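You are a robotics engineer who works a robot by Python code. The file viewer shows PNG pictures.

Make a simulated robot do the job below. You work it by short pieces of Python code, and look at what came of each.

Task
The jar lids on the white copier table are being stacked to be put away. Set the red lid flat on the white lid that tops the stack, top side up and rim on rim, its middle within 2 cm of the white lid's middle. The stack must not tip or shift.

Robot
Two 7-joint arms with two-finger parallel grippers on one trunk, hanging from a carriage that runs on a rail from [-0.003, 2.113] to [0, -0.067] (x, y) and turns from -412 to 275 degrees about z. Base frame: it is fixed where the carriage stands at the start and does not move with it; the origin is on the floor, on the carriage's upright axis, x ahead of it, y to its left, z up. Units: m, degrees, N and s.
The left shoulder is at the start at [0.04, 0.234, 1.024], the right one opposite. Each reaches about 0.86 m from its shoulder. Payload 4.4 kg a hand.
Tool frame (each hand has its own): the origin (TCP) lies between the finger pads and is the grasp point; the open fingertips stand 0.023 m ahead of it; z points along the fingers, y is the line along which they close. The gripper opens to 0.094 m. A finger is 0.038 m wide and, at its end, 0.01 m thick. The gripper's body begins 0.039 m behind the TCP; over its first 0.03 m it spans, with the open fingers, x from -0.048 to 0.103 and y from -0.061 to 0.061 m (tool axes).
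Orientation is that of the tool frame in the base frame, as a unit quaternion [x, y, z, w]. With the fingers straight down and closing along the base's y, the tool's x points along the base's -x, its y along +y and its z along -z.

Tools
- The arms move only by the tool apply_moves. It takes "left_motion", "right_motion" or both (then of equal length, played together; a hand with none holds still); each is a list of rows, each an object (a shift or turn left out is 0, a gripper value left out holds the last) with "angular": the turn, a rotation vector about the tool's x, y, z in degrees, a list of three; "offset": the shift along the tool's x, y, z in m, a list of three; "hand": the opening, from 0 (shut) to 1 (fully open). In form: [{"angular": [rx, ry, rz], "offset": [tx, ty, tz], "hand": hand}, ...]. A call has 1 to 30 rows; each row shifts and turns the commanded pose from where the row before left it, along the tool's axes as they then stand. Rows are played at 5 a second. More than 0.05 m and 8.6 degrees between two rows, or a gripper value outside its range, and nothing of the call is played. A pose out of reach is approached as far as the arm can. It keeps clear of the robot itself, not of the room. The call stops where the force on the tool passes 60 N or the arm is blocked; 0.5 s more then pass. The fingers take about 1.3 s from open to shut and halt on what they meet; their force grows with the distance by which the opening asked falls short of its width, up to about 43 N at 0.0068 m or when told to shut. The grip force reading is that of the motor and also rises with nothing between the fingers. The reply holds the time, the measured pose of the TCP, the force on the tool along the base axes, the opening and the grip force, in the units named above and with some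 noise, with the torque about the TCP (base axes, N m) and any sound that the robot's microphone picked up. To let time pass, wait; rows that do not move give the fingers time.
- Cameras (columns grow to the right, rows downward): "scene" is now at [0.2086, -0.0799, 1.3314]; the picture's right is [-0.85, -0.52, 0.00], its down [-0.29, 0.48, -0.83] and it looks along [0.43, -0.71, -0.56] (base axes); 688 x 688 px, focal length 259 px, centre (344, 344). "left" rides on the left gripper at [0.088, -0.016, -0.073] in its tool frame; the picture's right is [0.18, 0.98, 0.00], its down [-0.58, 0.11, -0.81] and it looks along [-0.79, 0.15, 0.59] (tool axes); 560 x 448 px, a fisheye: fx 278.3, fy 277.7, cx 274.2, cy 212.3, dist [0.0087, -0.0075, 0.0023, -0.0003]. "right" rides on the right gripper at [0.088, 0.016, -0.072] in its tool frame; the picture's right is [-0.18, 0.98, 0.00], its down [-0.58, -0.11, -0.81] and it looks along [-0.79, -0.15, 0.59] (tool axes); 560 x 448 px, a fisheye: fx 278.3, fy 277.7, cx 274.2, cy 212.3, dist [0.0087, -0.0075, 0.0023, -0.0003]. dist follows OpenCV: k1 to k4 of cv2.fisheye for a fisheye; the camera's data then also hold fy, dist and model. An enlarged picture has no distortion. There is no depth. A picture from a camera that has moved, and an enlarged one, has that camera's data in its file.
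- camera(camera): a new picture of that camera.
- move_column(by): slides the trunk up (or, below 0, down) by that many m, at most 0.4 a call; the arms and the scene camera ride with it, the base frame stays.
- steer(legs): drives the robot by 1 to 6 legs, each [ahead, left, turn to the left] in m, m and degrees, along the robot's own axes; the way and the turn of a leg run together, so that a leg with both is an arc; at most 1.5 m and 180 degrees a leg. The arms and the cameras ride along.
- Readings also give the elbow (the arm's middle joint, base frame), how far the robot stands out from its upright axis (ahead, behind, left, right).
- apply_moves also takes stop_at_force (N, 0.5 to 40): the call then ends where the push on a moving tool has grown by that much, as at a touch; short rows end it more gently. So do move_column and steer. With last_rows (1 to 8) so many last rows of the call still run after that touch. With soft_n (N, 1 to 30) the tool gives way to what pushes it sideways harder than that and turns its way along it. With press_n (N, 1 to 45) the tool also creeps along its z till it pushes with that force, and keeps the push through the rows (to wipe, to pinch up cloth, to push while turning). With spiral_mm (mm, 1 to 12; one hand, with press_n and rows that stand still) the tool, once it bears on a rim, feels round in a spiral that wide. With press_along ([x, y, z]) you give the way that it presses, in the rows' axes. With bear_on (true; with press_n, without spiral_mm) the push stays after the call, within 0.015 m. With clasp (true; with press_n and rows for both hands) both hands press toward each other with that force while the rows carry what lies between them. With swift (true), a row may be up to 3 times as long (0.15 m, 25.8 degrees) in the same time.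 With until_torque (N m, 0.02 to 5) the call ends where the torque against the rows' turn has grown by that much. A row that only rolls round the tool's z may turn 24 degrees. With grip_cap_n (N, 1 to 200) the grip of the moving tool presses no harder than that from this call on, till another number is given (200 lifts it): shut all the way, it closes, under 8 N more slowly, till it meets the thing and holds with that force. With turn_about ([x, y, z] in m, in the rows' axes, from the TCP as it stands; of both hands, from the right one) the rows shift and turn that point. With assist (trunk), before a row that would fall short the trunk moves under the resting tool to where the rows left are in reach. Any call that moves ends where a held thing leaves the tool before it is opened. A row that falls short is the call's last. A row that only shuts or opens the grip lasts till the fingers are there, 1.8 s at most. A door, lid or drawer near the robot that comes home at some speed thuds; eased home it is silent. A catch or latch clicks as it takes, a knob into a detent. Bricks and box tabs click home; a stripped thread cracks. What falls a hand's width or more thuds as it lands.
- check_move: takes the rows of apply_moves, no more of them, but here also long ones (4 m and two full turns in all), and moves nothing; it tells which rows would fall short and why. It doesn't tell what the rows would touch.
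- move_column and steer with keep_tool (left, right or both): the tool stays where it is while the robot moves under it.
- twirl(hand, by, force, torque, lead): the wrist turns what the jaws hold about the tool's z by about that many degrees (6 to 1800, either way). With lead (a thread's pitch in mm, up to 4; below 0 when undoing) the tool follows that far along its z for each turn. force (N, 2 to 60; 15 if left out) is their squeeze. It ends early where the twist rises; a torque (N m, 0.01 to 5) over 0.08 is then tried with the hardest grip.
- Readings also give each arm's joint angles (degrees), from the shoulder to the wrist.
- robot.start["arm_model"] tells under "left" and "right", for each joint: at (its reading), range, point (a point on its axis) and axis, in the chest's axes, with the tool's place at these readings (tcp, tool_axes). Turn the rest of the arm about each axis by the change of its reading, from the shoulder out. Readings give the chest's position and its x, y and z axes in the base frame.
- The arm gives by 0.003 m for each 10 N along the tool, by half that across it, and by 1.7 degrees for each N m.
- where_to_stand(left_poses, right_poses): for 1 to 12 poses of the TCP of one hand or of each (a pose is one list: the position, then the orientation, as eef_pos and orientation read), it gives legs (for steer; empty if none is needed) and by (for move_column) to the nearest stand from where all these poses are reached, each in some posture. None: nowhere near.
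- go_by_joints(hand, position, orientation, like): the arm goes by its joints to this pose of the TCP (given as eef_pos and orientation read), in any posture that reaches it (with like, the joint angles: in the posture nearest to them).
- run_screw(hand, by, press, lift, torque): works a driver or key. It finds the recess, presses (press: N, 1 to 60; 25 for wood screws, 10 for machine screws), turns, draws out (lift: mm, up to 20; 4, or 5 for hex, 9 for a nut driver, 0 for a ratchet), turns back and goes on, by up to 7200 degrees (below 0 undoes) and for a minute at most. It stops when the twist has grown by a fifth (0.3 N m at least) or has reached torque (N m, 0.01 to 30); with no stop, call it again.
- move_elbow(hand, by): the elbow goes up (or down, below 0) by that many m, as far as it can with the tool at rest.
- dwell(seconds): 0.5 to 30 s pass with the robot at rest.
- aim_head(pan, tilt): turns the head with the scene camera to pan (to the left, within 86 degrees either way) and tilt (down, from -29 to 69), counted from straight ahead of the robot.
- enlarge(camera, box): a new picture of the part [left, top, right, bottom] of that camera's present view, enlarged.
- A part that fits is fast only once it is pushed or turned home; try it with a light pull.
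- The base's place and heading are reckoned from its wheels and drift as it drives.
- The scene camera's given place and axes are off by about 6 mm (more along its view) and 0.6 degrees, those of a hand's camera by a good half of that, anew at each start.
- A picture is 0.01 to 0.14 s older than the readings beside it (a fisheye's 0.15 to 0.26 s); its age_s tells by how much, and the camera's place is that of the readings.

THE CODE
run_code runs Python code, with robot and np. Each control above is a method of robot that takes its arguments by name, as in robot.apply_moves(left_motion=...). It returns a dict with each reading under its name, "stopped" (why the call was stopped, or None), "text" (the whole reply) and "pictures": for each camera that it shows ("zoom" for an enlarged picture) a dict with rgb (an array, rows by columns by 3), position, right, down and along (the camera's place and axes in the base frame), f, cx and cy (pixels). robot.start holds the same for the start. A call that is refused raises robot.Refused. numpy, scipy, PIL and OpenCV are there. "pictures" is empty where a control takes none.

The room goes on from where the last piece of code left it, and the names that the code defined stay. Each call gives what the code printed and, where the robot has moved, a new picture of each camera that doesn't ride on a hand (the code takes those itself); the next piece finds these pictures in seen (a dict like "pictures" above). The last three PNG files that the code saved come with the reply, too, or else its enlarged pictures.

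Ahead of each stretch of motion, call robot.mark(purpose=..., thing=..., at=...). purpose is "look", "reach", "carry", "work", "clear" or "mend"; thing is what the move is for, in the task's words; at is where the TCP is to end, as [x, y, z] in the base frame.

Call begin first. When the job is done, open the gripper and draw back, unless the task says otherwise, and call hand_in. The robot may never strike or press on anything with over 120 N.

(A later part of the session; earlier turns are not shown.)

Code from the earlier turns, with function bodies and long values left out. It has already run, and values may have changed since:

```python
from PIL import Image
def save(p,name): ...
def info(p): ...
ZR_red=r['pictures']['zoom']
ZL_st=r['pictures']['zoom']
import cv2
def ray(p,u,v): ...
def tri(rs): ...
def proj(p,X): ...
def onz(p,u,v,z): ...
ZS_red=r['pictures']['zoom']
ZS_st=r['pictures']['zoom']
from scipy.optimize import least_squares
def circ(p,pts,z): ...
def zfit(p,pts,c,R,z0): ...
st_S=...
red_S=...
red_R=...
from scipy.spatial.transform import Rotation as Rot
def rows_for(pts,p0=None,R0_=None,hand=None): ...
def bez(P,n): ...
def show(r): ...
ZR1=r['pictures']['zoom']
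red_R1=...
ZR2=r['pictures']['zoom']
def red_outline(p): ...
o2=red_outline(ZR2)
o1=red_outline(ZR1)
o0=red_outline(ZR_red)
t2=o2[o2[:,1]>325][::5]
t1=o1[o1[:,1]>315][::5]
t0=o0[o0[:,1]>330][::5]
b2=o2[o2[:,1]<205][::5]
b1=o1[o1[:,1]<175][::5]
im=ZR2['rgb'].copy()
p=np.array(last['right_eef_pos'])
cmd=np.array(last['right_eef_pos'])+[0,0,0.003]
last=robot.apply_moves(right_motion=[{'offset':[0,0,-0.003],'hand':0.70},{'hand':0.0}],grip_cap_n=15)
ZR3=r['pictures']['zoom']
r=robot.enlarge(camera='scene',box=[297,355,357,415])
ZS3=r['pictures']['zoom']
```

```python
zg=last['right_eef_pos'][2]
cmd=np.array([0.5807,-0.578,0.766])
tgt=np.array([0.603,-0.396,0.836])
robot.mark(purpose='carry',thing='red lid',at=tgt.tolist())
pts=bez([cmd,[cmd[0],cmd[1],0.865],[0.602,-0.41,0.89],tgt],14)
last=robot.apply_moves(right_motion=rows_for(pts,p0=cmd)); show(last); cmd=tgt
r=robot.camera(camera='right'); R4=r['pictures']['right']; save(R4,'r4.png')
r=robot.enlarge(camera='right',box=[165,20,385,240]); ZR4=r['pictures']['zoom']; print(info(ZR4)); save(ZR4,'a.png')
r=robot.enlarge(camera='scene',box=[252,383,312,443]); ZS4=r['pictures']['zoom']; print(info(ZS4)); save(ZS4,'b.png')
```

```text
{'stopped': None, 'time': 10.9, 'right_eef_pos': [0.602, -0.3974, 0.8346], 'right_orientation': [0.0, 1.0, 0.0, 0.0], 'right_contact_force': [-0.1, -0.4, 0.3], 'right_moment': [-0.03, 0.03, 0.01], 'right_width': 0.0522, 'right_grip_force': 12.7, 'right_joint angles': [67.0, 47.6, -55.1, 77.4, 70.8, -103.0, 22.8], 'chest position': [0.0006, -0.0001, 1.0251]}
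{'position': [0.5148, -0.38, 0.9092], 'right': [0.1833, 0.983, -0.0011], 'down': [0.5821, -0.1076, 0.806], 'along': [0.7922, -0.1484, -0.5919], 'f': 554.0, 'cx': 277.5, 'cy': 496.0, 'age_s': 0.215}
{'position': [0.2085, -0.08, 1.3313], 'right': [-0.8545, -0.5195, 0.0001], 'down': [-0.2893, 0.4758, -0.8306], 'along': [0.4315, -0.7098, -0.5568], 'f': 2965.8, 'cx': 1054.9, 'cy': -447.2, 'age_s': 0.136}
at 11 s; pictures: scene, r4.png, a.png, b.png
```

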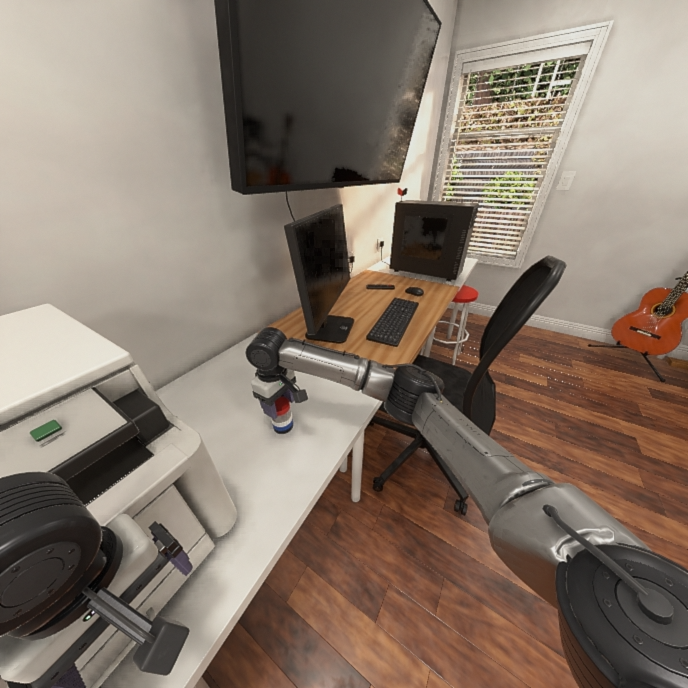

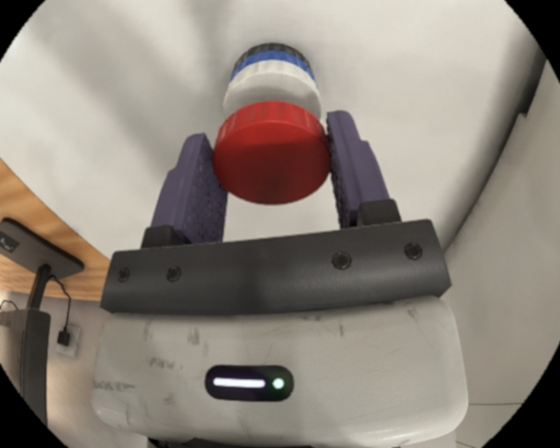

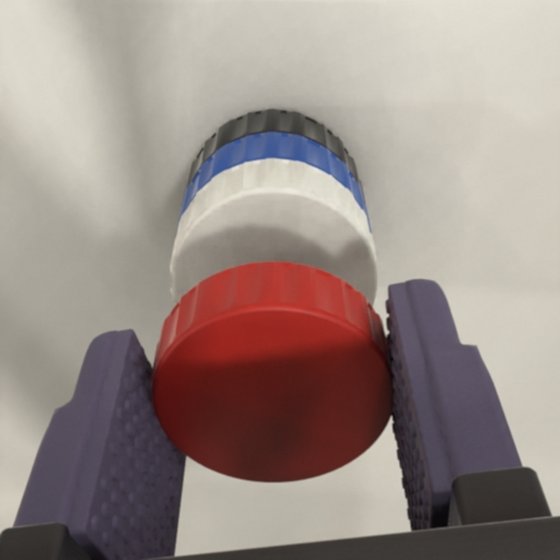

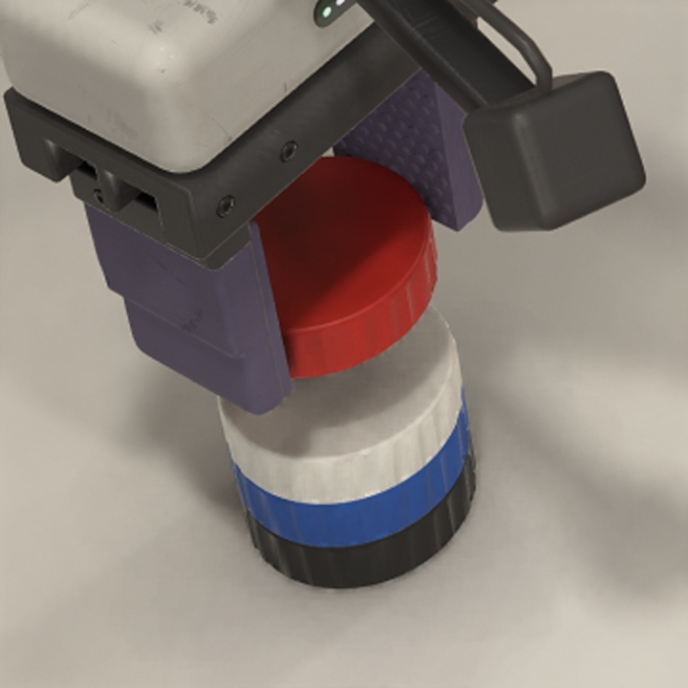

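```python
r=robot.enlarge(camera='right',box=[215,30,330,145]); ZR5=r['pictures']['zoom']; print(info(ZR5)); save(ZR5,'a.png')
r=robot.enlarge(camera='right',box=[205,85,340,220]); ZR6=r['pictures']['zoom']; print(info(ZR6)); save(ZR6,'b.png')
r=robot.enlarge(camera='left',box=[0,110,90,200]); ZL5=r['pictures']['zoom']; print(info(ZL5)); save(ZL5,'c.png')
```

```text
{'position': [0.5148, -0.38, 0.9092], 'right': [0.1833, 0.983, -0.0011], 'down': [0.5821, -0.1076, 0.806], 'along': [0.7922, -0.1484, -0.5919], 'f': 1046.3, 'cx': 287.8, 'cy': 818.3, 'age_s': 0.215}
{'position': [0.5148, -0.38, 0.9092], 'right': [0.1833, 0.983, -0.0011], 'down': [0.5821, -0.1076, 0.806], 'along': [0.7922, -0.1484, -0.5919], 'f': 1051.8, 'cx': 287.2, 'cy': 529.9, 'age_s': 0.215}
{'position': [0.3602, -0.0435, 1.014], 'right': [-0.1835, 0.983, -0.0001], 'down': [0.5813, 0.1085, 0.8064], 'along': [0.7927, 0.148, -0.5913], 'f': 658.5, 'cx': 1071.6, 'cy': 497.4, 'age_s': 0.24}
at 11 s; pictures: a.png, b.png, c.png
```

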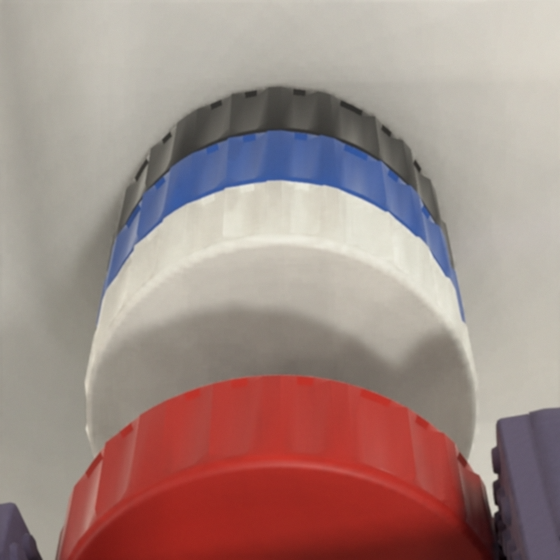

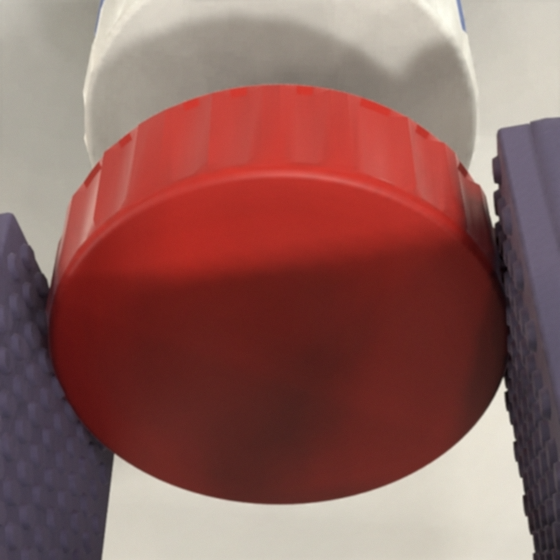

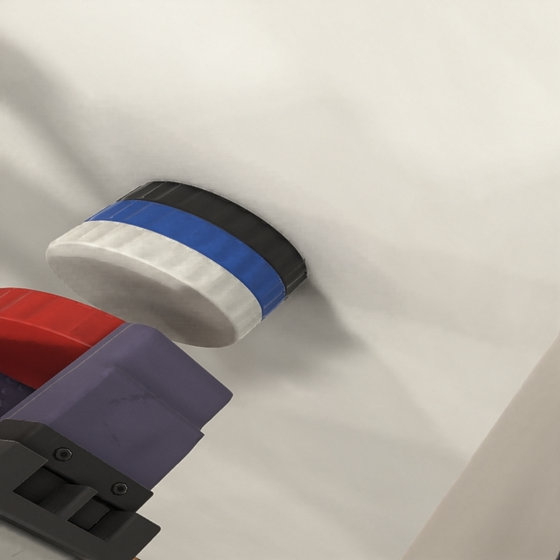

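```python
wb_R=[(105,290),(135,245),(170,213),(222,189),(280,181),(330,187),(380,209),(425,244),(455,290)]   # white lid bottom rim
wt_R=[(86,400),(92,448),(477,400),(472,445),(95,345),(470,345),(280,236),(200,253),(360,252)]
rb_R=[(72,200),(100,162),(140,125),(210,94),(280,85),(350,94),(410,119),(455,155),(482,192)]     # red bottom rim (ZR6)
rt_R=[(50,325),(62,385),(113,452),(190,491),(280,504),(370,490),(440,455),(492,395),(508,330),(280,165),(170,188),(390,186)]
wb_S=[(232,457),(255,484),(290,500),(330,504),(380,492),(420,468),(450,437),(462,405)]
rb_S=[(292,375),(320,375),(360,364),(400,339),(425,310),(437,280)]
rt_S=[(285,334),(330,327),(375,305),(410,272),(429,225),(415,187),(380,163),(340,156),(300,161)]
def joint(sets,x0):
    f=lambda x:np.concatenate([[np.linalg.norm(onz(p,u,v,x[2])[:2]-x[:2])-x[3] for u,v in pts] for p,pts in sets])
    s=least_squares(f,x0); return np.round(s.x,4),round(float(np.std(s.fun)),5)
def fixR(p,pts,R,x0):
    f=lambda x:[np.linalg.norm(onz(p,u,v,x[2])[:2]-x[:2])-R for u,v in pts]
    s=least_squares(f,x0); return np.round(s.x,4),round(float(np.std(s.fun)),5)
print('white bottom',joint([(ZR5,wb_R),(ZS4,wb_S)],[0.6,-0.397,0.765,0.027]))
print('white top',joint([(ZR5,wt_R),(ZS_st,st_S)],[0.6,-0.397,0.78,0.027]))
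print('red bottom',joint([(ZR6,rb_R),(ZS4,rb_S)],[0.6,-0.397,0.805,0.027]))
print('red top',joint([(ZR6,rt_R),(ZS4,rt_S)],[0.6,-0.397,0.82,0.027]))
for n,p,pts,z in (('wb',ZR5,wb_R,.765),('wt',ZR5,wt_R,.78),('rb',ZR6,rb_R,.805),('rt',ZR6,rt_R,.82)):
    print(n,fixR(p,pts,0.0272,[0.6,-0.397,z]))
```

```text
white bottom (array([ 0.5988, -0.3968,  0.7687,  0.0277]), 0.00016)
white top (array([ 0.5988, -0.3964,  0.7826,  0.0269]), 0.00052)
red bottom (array([ 0.5974, -0.3962,  0.8116,  0.0259]), 0.0002)
red top (array([ 0.5986, -0.3973,  0.8239,  0.0258]), 0.00104)
wb (array([ 0.5982, -0.3968,  0.7686]), 6e-05)
wt (array([ 0.5998, -0.3968,  0.7792]), 0.00035)
rb (array([ 0.6017, -0.3972,  0.8061]), 9e-05)
rt (array([ 0.603 , -0.3976,  0.8185]), 0.00021)
at 11 s; pictures: none, as the robot has not moved
```

```python
def adj(p,c):
    B=np.array([p['right'],p['down'],p['along']]).T
    B2=B@Rot.from_rotvec(c[3:6]).as_matrix()
    q={k:v for k,v in p.items() if k!='rgb'}
    q['position']=np.array(p['position'])+B@c[:3]; q['right'],q['down'],q['along']=B2.T
    return q
def cres(p,pts,C,n,R):
    out=[]
    for u,v in pts:
        o,d=ray(p,u,v); X=o+d*((C-o)@n)/(d@n); out.append(np.linalg.norm(X-C)-R)
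    return np.array(out)
ez=np.array([0,0,1.])
kb_R=[(128,190),(160,142),(215,102),(280,86),(345,98),(395,132),(432,185)]
bb_R=[(115,238),(145,193),(180,162),(228,138),(280,130),(335,138),(380,160),(420,197),(444,235)]
kb_S=[(335,558),(280,549),(400,549),(230,517),(470,510),(515,455)]
wb_S0=[(185,362),(210,402),(260,431),(315,439),(380,429),(440,398),(490,346),(510,290)]
def F(x,verbose=False):
    ch,cs=x[0:6],x[6:12]; R,h,zt,ch_=x[12:16]; r0=x[16:18]; s=x[18:20]; rh=x[20:23]; n=np.array([x[23],x[24],1]); n/=np.linalg.norm(n); Rr=R+x[25]
    H=lambda p:adj(p,ch); S=lambda p:adj(p,cs)
    L=[cres(H(ZR1),red_R1,np.r_[r0,zt+h],ez,Rr-ch_)/0.0008,cres(H(ZR1),b1[::4],np.r_[r0,zt],ez,Rr)/0.0008,
       cres(H(ZR_red),red_R,np.r_[r0,zt+h],ez,Rr-ch_)/0.0015,
       cres(S(ZS_red),red_S,np.r_[r0,zt+h],ez,Rr-ch_)/0.0006,cres(S(ZS_red),[(335,465)],np.r_[r0,zt],ez,Rr)/0.0004,
       cres(S(ZS_st),st_S,np.r_[s,zt+3*h],ez,R-ch_)/0.0006,cres(S(ZS_st),kb_S,np.r_[s,zt],ez,R)/0.0006,cres(S(ZS_st),wb_S0,np.r_[s,zt+2*h],ez,R)/0.0006,
       cres(S(ZS4),wb_S,np.r_[s,zt+2*h],ez,R)/0.0004,
       cres(H(ZR5),wb_R,np.r_[s,zt+2*h],ez,R)/0.0003,cres(H(ZR5),bb_R,np.r_[s,zt+h],ez,R)/0.0004,cres(H(ZR5),kb_R,np.r_[s,zt],ez,R)/0.0005,cres(H(ZR5),wt_R,np.r_[s,zt+3*h],ez,R-ch_)/0.0008,
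       cres(H(ZR6),rb_R,rh,n,Rr)/0.0003,cres(H(ZR6),rt_R,rh+n*h,n,Rr-ch_)/0.0004,
       cres(S(ZS4),rb_S,rh,n,Rr)/0.0004,cres(S(ZS4),rt_S,rh+n*h,n,Rr-ch_)/0.0006,
       ch[:3]/0.0035,ch[3:]/0.006,cs[:3]/0.006,cs[3:]/0.01,[(zt-0.7388)/0.001],[(ch_-0.0004)/0.0005],[x[25]/0.001]]
    if verbose: print([round(float(np.sqrt(np.mean(np.square(l)))),2) for l in L])
    return np.concatenate(L)
x0=np.r_[np.zeros(12),0.0272,0.0147,0.739,0.0004,0.579,-0.578,0.6,-0.397,0.6,-0.397,0.809,0,0,0]
sol=least_squares(F,x0,x_scale=0.001); x=sol.x; F(x,True)
print('cam hand',x[:6].round(4),'scene',x[6:12].round(4)); print('R,h,zt,ch',x[12:16].round(4),'dR',x[25].round(4))
print('red0',x[16:18].round(4),'stack',x[18:20].round(4),'top',round(x[14]+3*x[13],4),'red now',x[20:23].round(4),'tilt deg',np.degrees(x[23:25]).round(2))
```

```text
[0.39, 0.1, 0.34, 0.67, 0.33, 0.81, 0.83, 0.37, 0.71, 0.76, 0.47, 0.4, 0.45, 0.67, 0.43, 0.92, 0.67, 0.41, 0.84, 1.05, 0.44, 0.12, 0.47, 0.34]
cam hand [-0.0002  0.0008 -0.0023  0.0024  0.0015  0.0082] scene [-0.0033  0.0071  0.0075  0.006   0.0017 -0.0043]
R,h,zt,ch [2.690e-02 1.470e-02 7.389e-01 2.000e-04] dR -0.0003
red0 [ 0.5764 -0.5765] stack [ 0.597  -0.3958] top 0.7829 red now [ 0.5992 -0.3966  0.8082] tilt deg [-0.01  0.37]
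at 11 s; pictures: none, as the robot has not moved
```

```python
p_h=np.array(last['right_eef_pos'])
tgt=cmd+np.array([-0.002,0.0006,-0.020])
robot.mark(purpose='carry',thing='red lid',at=[0.600,-0.3968,0.809])
pts=bez([cmd,[tgt[0],tgt[1],cmd[2]-0.008],tgt],5)
last=robot.apply_moves(right_motion=rows_for(pts,p0=cmd),stop_at_force=3); show(last); cmd=tgt
r=robot.enlarge(camera='right',box=[195,50,355,210]); ZR7=r['pictures']['zoom']; print(info(ZR7)); save(ZR7,'a.png')
r=robot.enlarge(camera='scene',box=[259,394,304,439]); ZS7=r['pictures']['zoom']; print(info(ZS7)); save(ZS7,'b.png')
r=robot.enlarge(camera='left',box=[0,110,90,200]); ZL7=r['pictures']['zoom']; save(ZL7,'c.png')
```

```text
{'stopped': None, 'time': 12.3, 'right_eef_pos': [0.6015, -0.395, 0.8151], 'right_orientation': [0.0, 1.0, 0.0, 0.0], 'right_contact_force': [0.6, 0.6, 0.0], 'right_moment': [-0.01, -0.02, -0.04], 'right_width': 0.0522, 'right_grip_force': 13.1, 'right_joint angles': [65.0, 47.6, -55.2, 77.6, 70.1, -101.2, 22.9], 'chest position': [0.0006, -0.0001, 1.0251]}
{'position': [0.5138, -0.3783, 0.8881], 'right': [0.1835, 0.983, 0.0009], 'down': [0.5826, -0.1095, 0.8054], 'along': [0.7919, -0.1472, -0.5927], 'f': 831.3, 'cx': 276.9, 'cy': 566.8, 'age_s': 0.234}
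{'position': [0.2086, -0.08, 1.3313], 'right': [-0.8545, -0.5195, 0.0], 'down': [-0.2893, 0.4758, -0.8306], 'along': [0.4315, -0.7098, -0.5568], 'f': 3954.4, 'cx': 1299.6, 'cy': -764.4, 'age_s': 0.122}
at 12 s; pictures: scene, a.png, b.png, c.png
```

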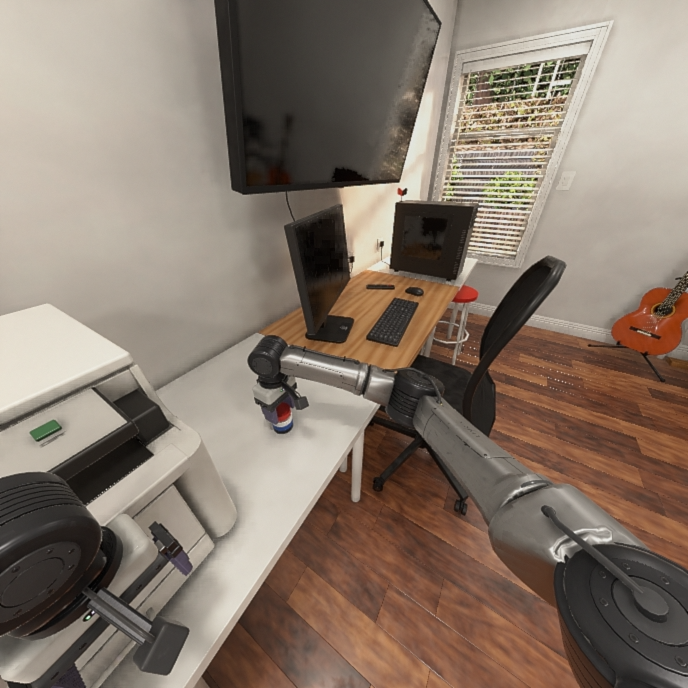

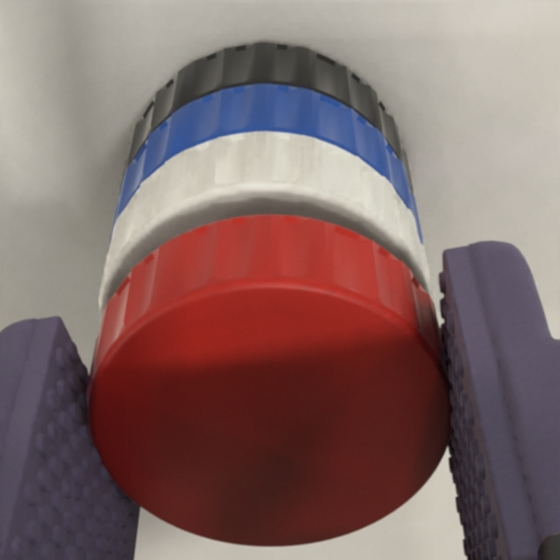

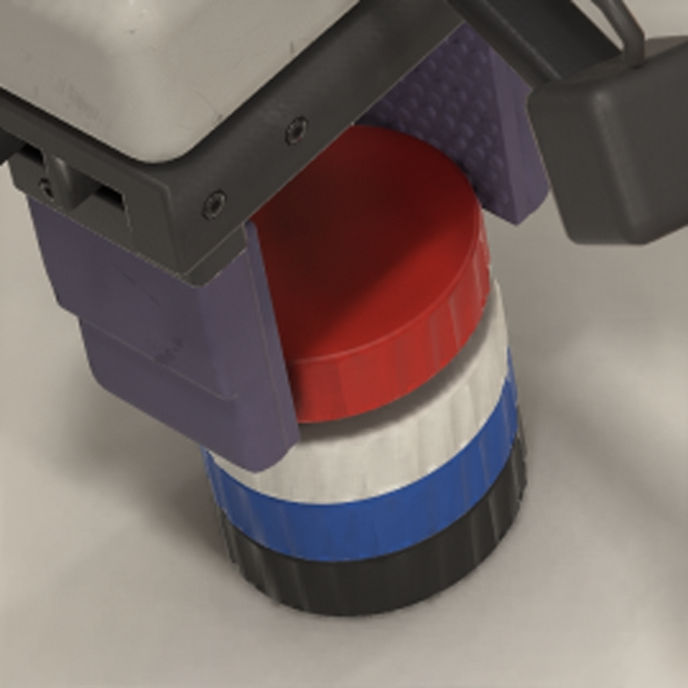

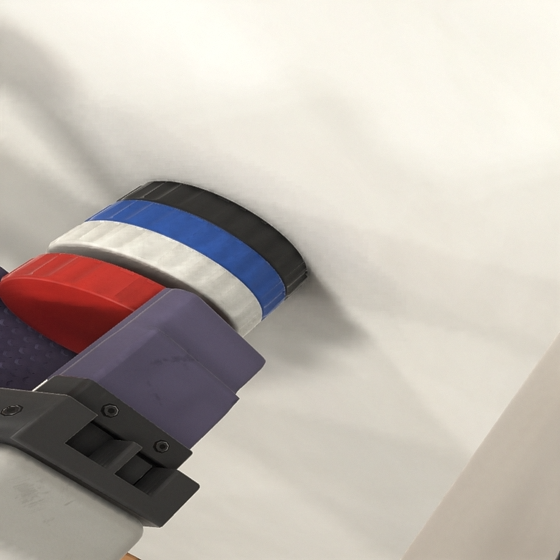

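```python
H=lambda p:adj(p,x[:6]); S=lambda p:adj(p,x[6:12])
def jointR(sets,R,x0):
    f=lambda y:np.concatenate([cres(p,pts,y,ez,R) for p,pts in sets])
    s=least_squares(f,x0); return np.round(s.x,4),round(float(np.std(s.fun)),5)
wb7=[(115,222),(140,184),(175,156),(220,137),(265,131),(320,139),(365,162),(400,197),(422,240)]
rb7=[(105,308),(130,271),(165,241),(215,220),(265,214),(320,220),(370,241),(405,268),(430,300)]
wbS7=[(208,452),(240,484),(280,500),(325,504),(380,495),(430,472),(475,437),(500,398),(508,360)]
rbS7=[(300,423),(340,420),(390,403),(430,377),(465,343),(486,305),(491,275)]
print(jointR([(H(ZR7),wb7),(S(ZS7),wbS7)],0.0269,[0.6,-0.396,0.768]))
print(jointR([(H(ZR7),rb7),(S(ZS7),rbS7)],0.0269,[0.6,-0.396,0.788]))
print(jointR([(H(ZR7),rb7),(S(ZS7),rbS7)],0.0266,[0.6,-0.396,0.788]))
print(jointR([(H(ZR7),wb7)],0.0269,[0.6,-0.396,0.768]),jointR([(H(ZR7),rb7)],0.0269,[0.6,-0.396,0.788]))
```

```text
(array([ 0.596 , -0.3949,  0.77  ]), 0.00014)
(array([ 0.5967, -0.3945,  0.7907]), 0.00027)
(array([ 0.5963, -0.3944,  0.7908]), 0.00026)
(array([ 0.5966, -0.3951,  0.7685]), 7e-05) (array([ 0.5983, -0.3949,  0.7873]), 9e-05)
at 12 s; pictures: none, as the robot has not moved
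```

```python
robot.mark(purpose='carry',thing='red lid',at=[0.6003,-0.3956,0.8095])
d=[[-0.0006,-0.0003,-0.002],[-0.0004,-0.0001,-0.0015],[0,0,-0.001]]+[[0,0,-0.0006]]*6
pts=cmd+np.cumsum(d,0)
last=robot.apply_moves(right_motion=rows_for(pts,p0=cmd),stop_at_force=2); show(last)
r=robot.enlarge(camera='right',box=[195,50,355,210]); ZR8=r['pictures']['zoom']; save(ZR8,'a.png')
r=robot.enlarge(camera='scene',box=[259,394,304,439]); ZS8=r['pictures']['zoom']; save(ZS8,'b.png')
```

```text
{'stopped': "stopped in row 8 (right hand): the force on the tool changed by as much as was asked; the commanded pose now lies on the row's line, as far along as the tool got", 'time': 14.4, 'right_eef_pos': [0.5996, -0.396, 0.8109], 'right_orientation': [0.0, 1.0, 0.0, 0.0], 'right_contact_force': [0.6, -0.5, 0.3], 'right_moment': [-0.01, -0.02, -0.01], 'right_width': 0.0522, 'right_grip_force': 12.6, 'right_joint angles': [64.4, 47.8, -55.2, 77.9, 70.0, -100.7, 23.0], 'chest position': [0.0006, -0.0, 1.0251]}
at 14 s; pictures: scene, a.png, b.png
```

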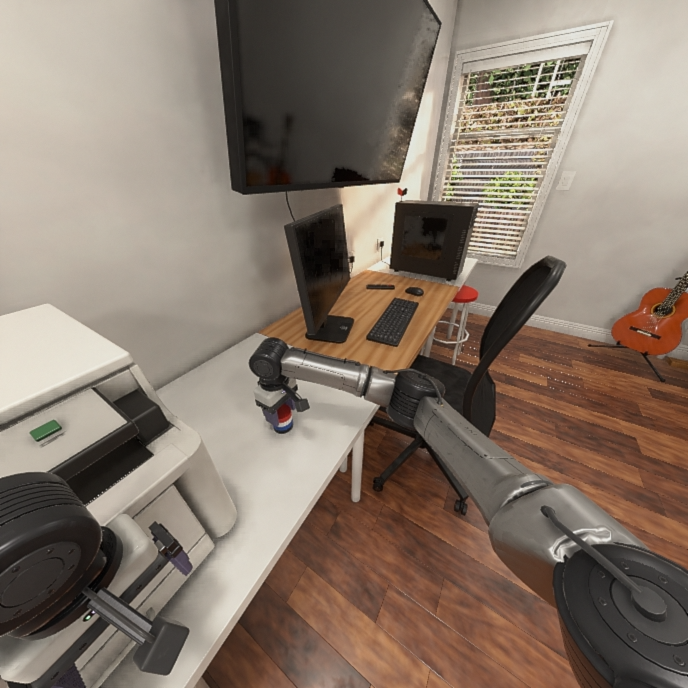

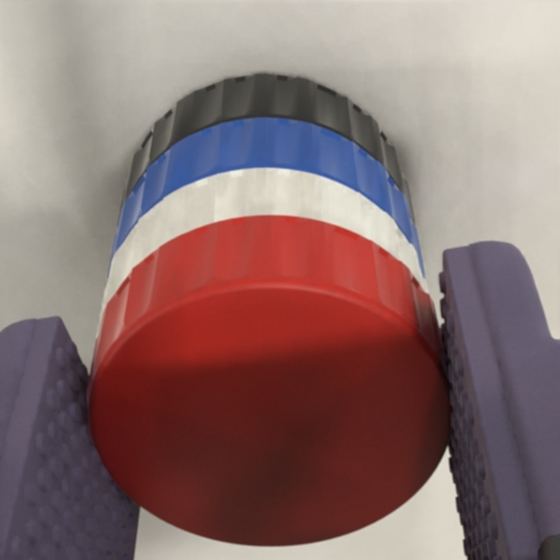

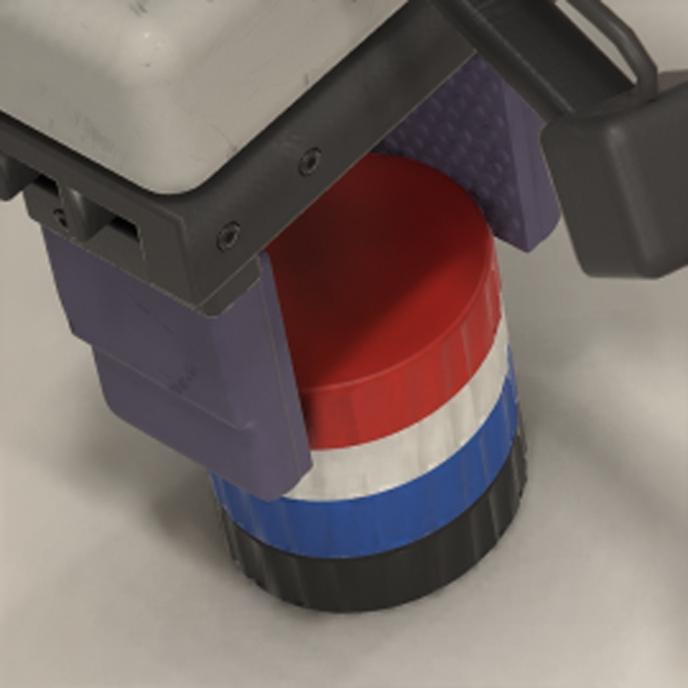

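```python
p=np.array(last['right_eef_pos'])
tgt=np.array([0.555,-0.405,0.935])
robot.mark(purpose='clear',thing='red lid',at=tgt.tolist())
pts=bez([p,p+[0,0,0.07],p+[0,0,0.10],tgt],9)
rows=[{'hand':0.64},{'hand':0.82}]+rows_for(pts,p0=p,hand=[0.88,0.94]+[1.0]*7)
last=robot.apply_moves(right_motion=rows); show(last); print(last['text'].splitlines()[-3:])
r=robot.enlarge(camera='scene',box=[262,401,302,441]); ZS9=r['pictures']['zoom']; print(info(ZS9))
Image.fromarray(np.hstack([ZS_st['rgb'],ZS9['rgb']])).save('a.png')
r=robot.camera(camera='right'); R9=r['pictures']['right']; c=proj(R9,[0.598,-0.396,0.77])[0]
r=robot.enlarge(camera='right',box=[int(c[0]-60),int(c[1]-60),int(c[0]+60),int(c[1]+60)]); ZR9=r['pictures']['zoom']; save(ZR9,'b.png')
r=robot.enlarge(camera='left',box=[0,110,70,180]); ZL9=r['pictures']['zoom']
Image.fromarray(np.hstack([ZL_st['rgb'],ZL9['rgb']])).save('c.png')
def blue(p):
    im=p['rgb'].astype(float); m=(im[...,2]-im[...,0])>35; v,u=np.nonzero(m); return round(u.mean(),1),round(v.mean(),1),len(u)
print(blue(ZS_st),blue(ZS9),blue(ZL_st),blue(ZL9))
```

```text
{'stopped': None, 'time': 17.5, 'right_eef_pos': [0.5565, -0.4065, 0.9352], 'right_orientation': [0.0, 1.0, 0.0, 0.0], 'right_contact_force': [0.0, -0.2, -0.6], 'right_moment': [0.03, -0.01, -0.01], 'right_width': 0.0939, 'right_grip_force': 0.1, 'right_joint angles': [84.2, 57.1, -68.9, 87.7, 86.0, -106.1, 29.5], 'chest position': [0.0006, 0.0004, 1.02]}
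['chest position: [0.0006, 0.0004, 1.02]', 'chest axes: [[1.0, 0.0, -0.0002], [0.0, 1.0, 0.0], [0.0002, 0.0, 1.0]]', 'head pan, tilt: [-58.7, 33.8]']
{'position': [0.2083, -0.08, 1.3278], 'right': [-0.8545, -0.5195, 0.0002], 'down': [-0.2895, 0.4759, -0.8305], 'along': [0.4313, -0.7097, -0.557], 'f': 4138.3, 'cx': 1336.0, 'cy': -888.0, 'age_s': 0.127}
(np.float64(369.5), np.float64(437.9), 19470) (np.float64(367.5), np.float64(415.0), 19579) (np.float64(239.5), np.float64(273.3), 8374) (np.float64(237.9), np.float64(274.0), 8318)
at 18 s; pictures: scene, a.png, b.png, c.png
```

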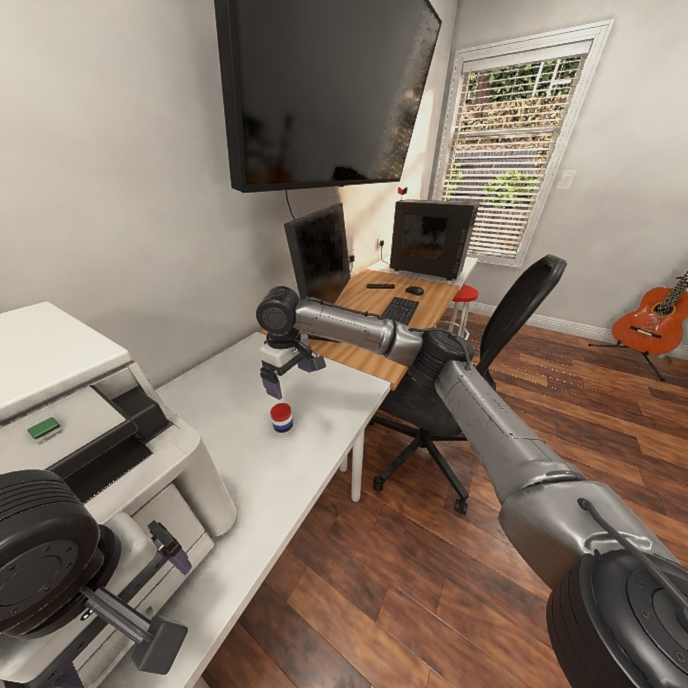

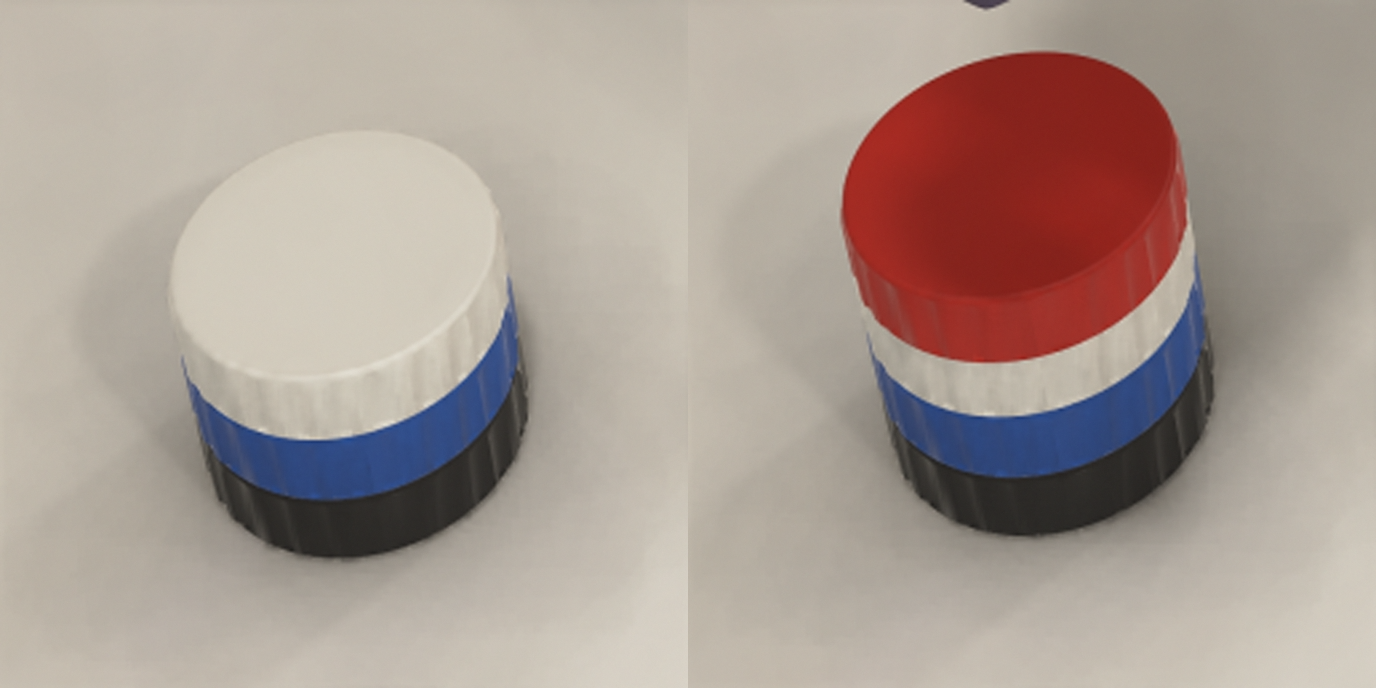

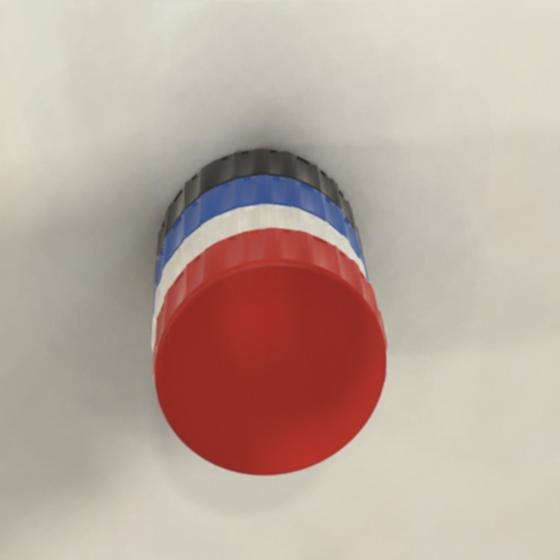

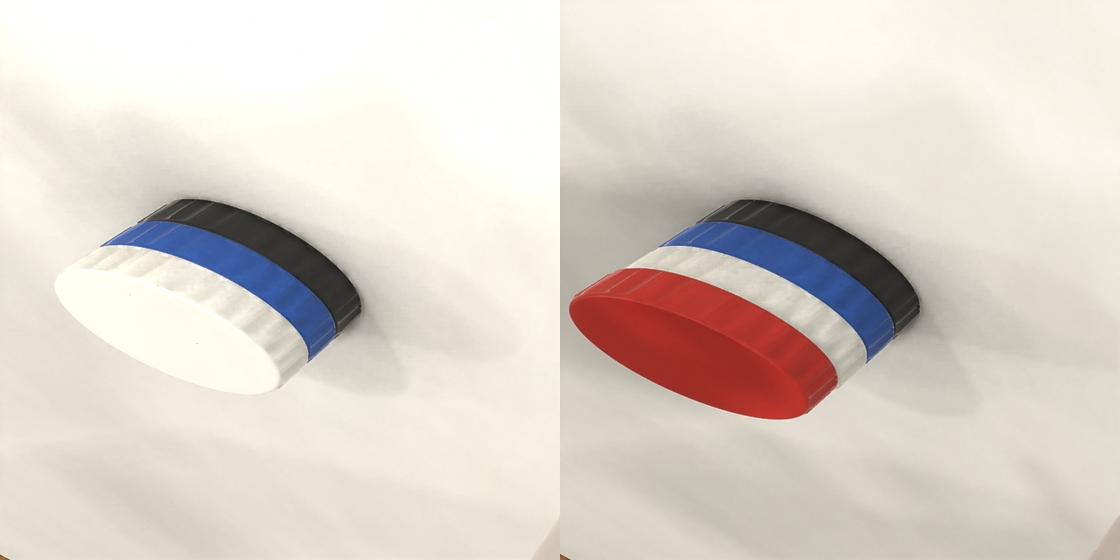

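```python
o=red_outline(ZR9); top=o[o[:,1]>375][::6]; 
oS=red_outline(ZS9); topS=oS[(oS[:,1]<130)|((oS[:,1]<205)&(oS[:,0]<300))][::8]
a=jointR([(H(ZR9),top),(S(ZS9),topS)],0.0266,[0.597,-0.396,0.797])
w=jointR([(H(ZR9),[(160,280),(180,246),(215,217),(262,204),(305,212),(340,233),(362,262)]),(S(ZS9),[(u-2,v-23) for u,v in wb_S0])],0.0269,[0.597,-0.396,0.768])
print(a,w,np.linalg.norm(a[0][:2]-w[0][:2]))
```

```text
(array([ 0.5959, -0.3963,  0.7975]), 0.00039) (array([ 0.5972, -0.3971,  0.7688]), 0.00019) 0.0015264337522473595
at 18 s; pictures: none, as the robot has not moved
```

Request:
hand_in()

```text
Handed in.
```

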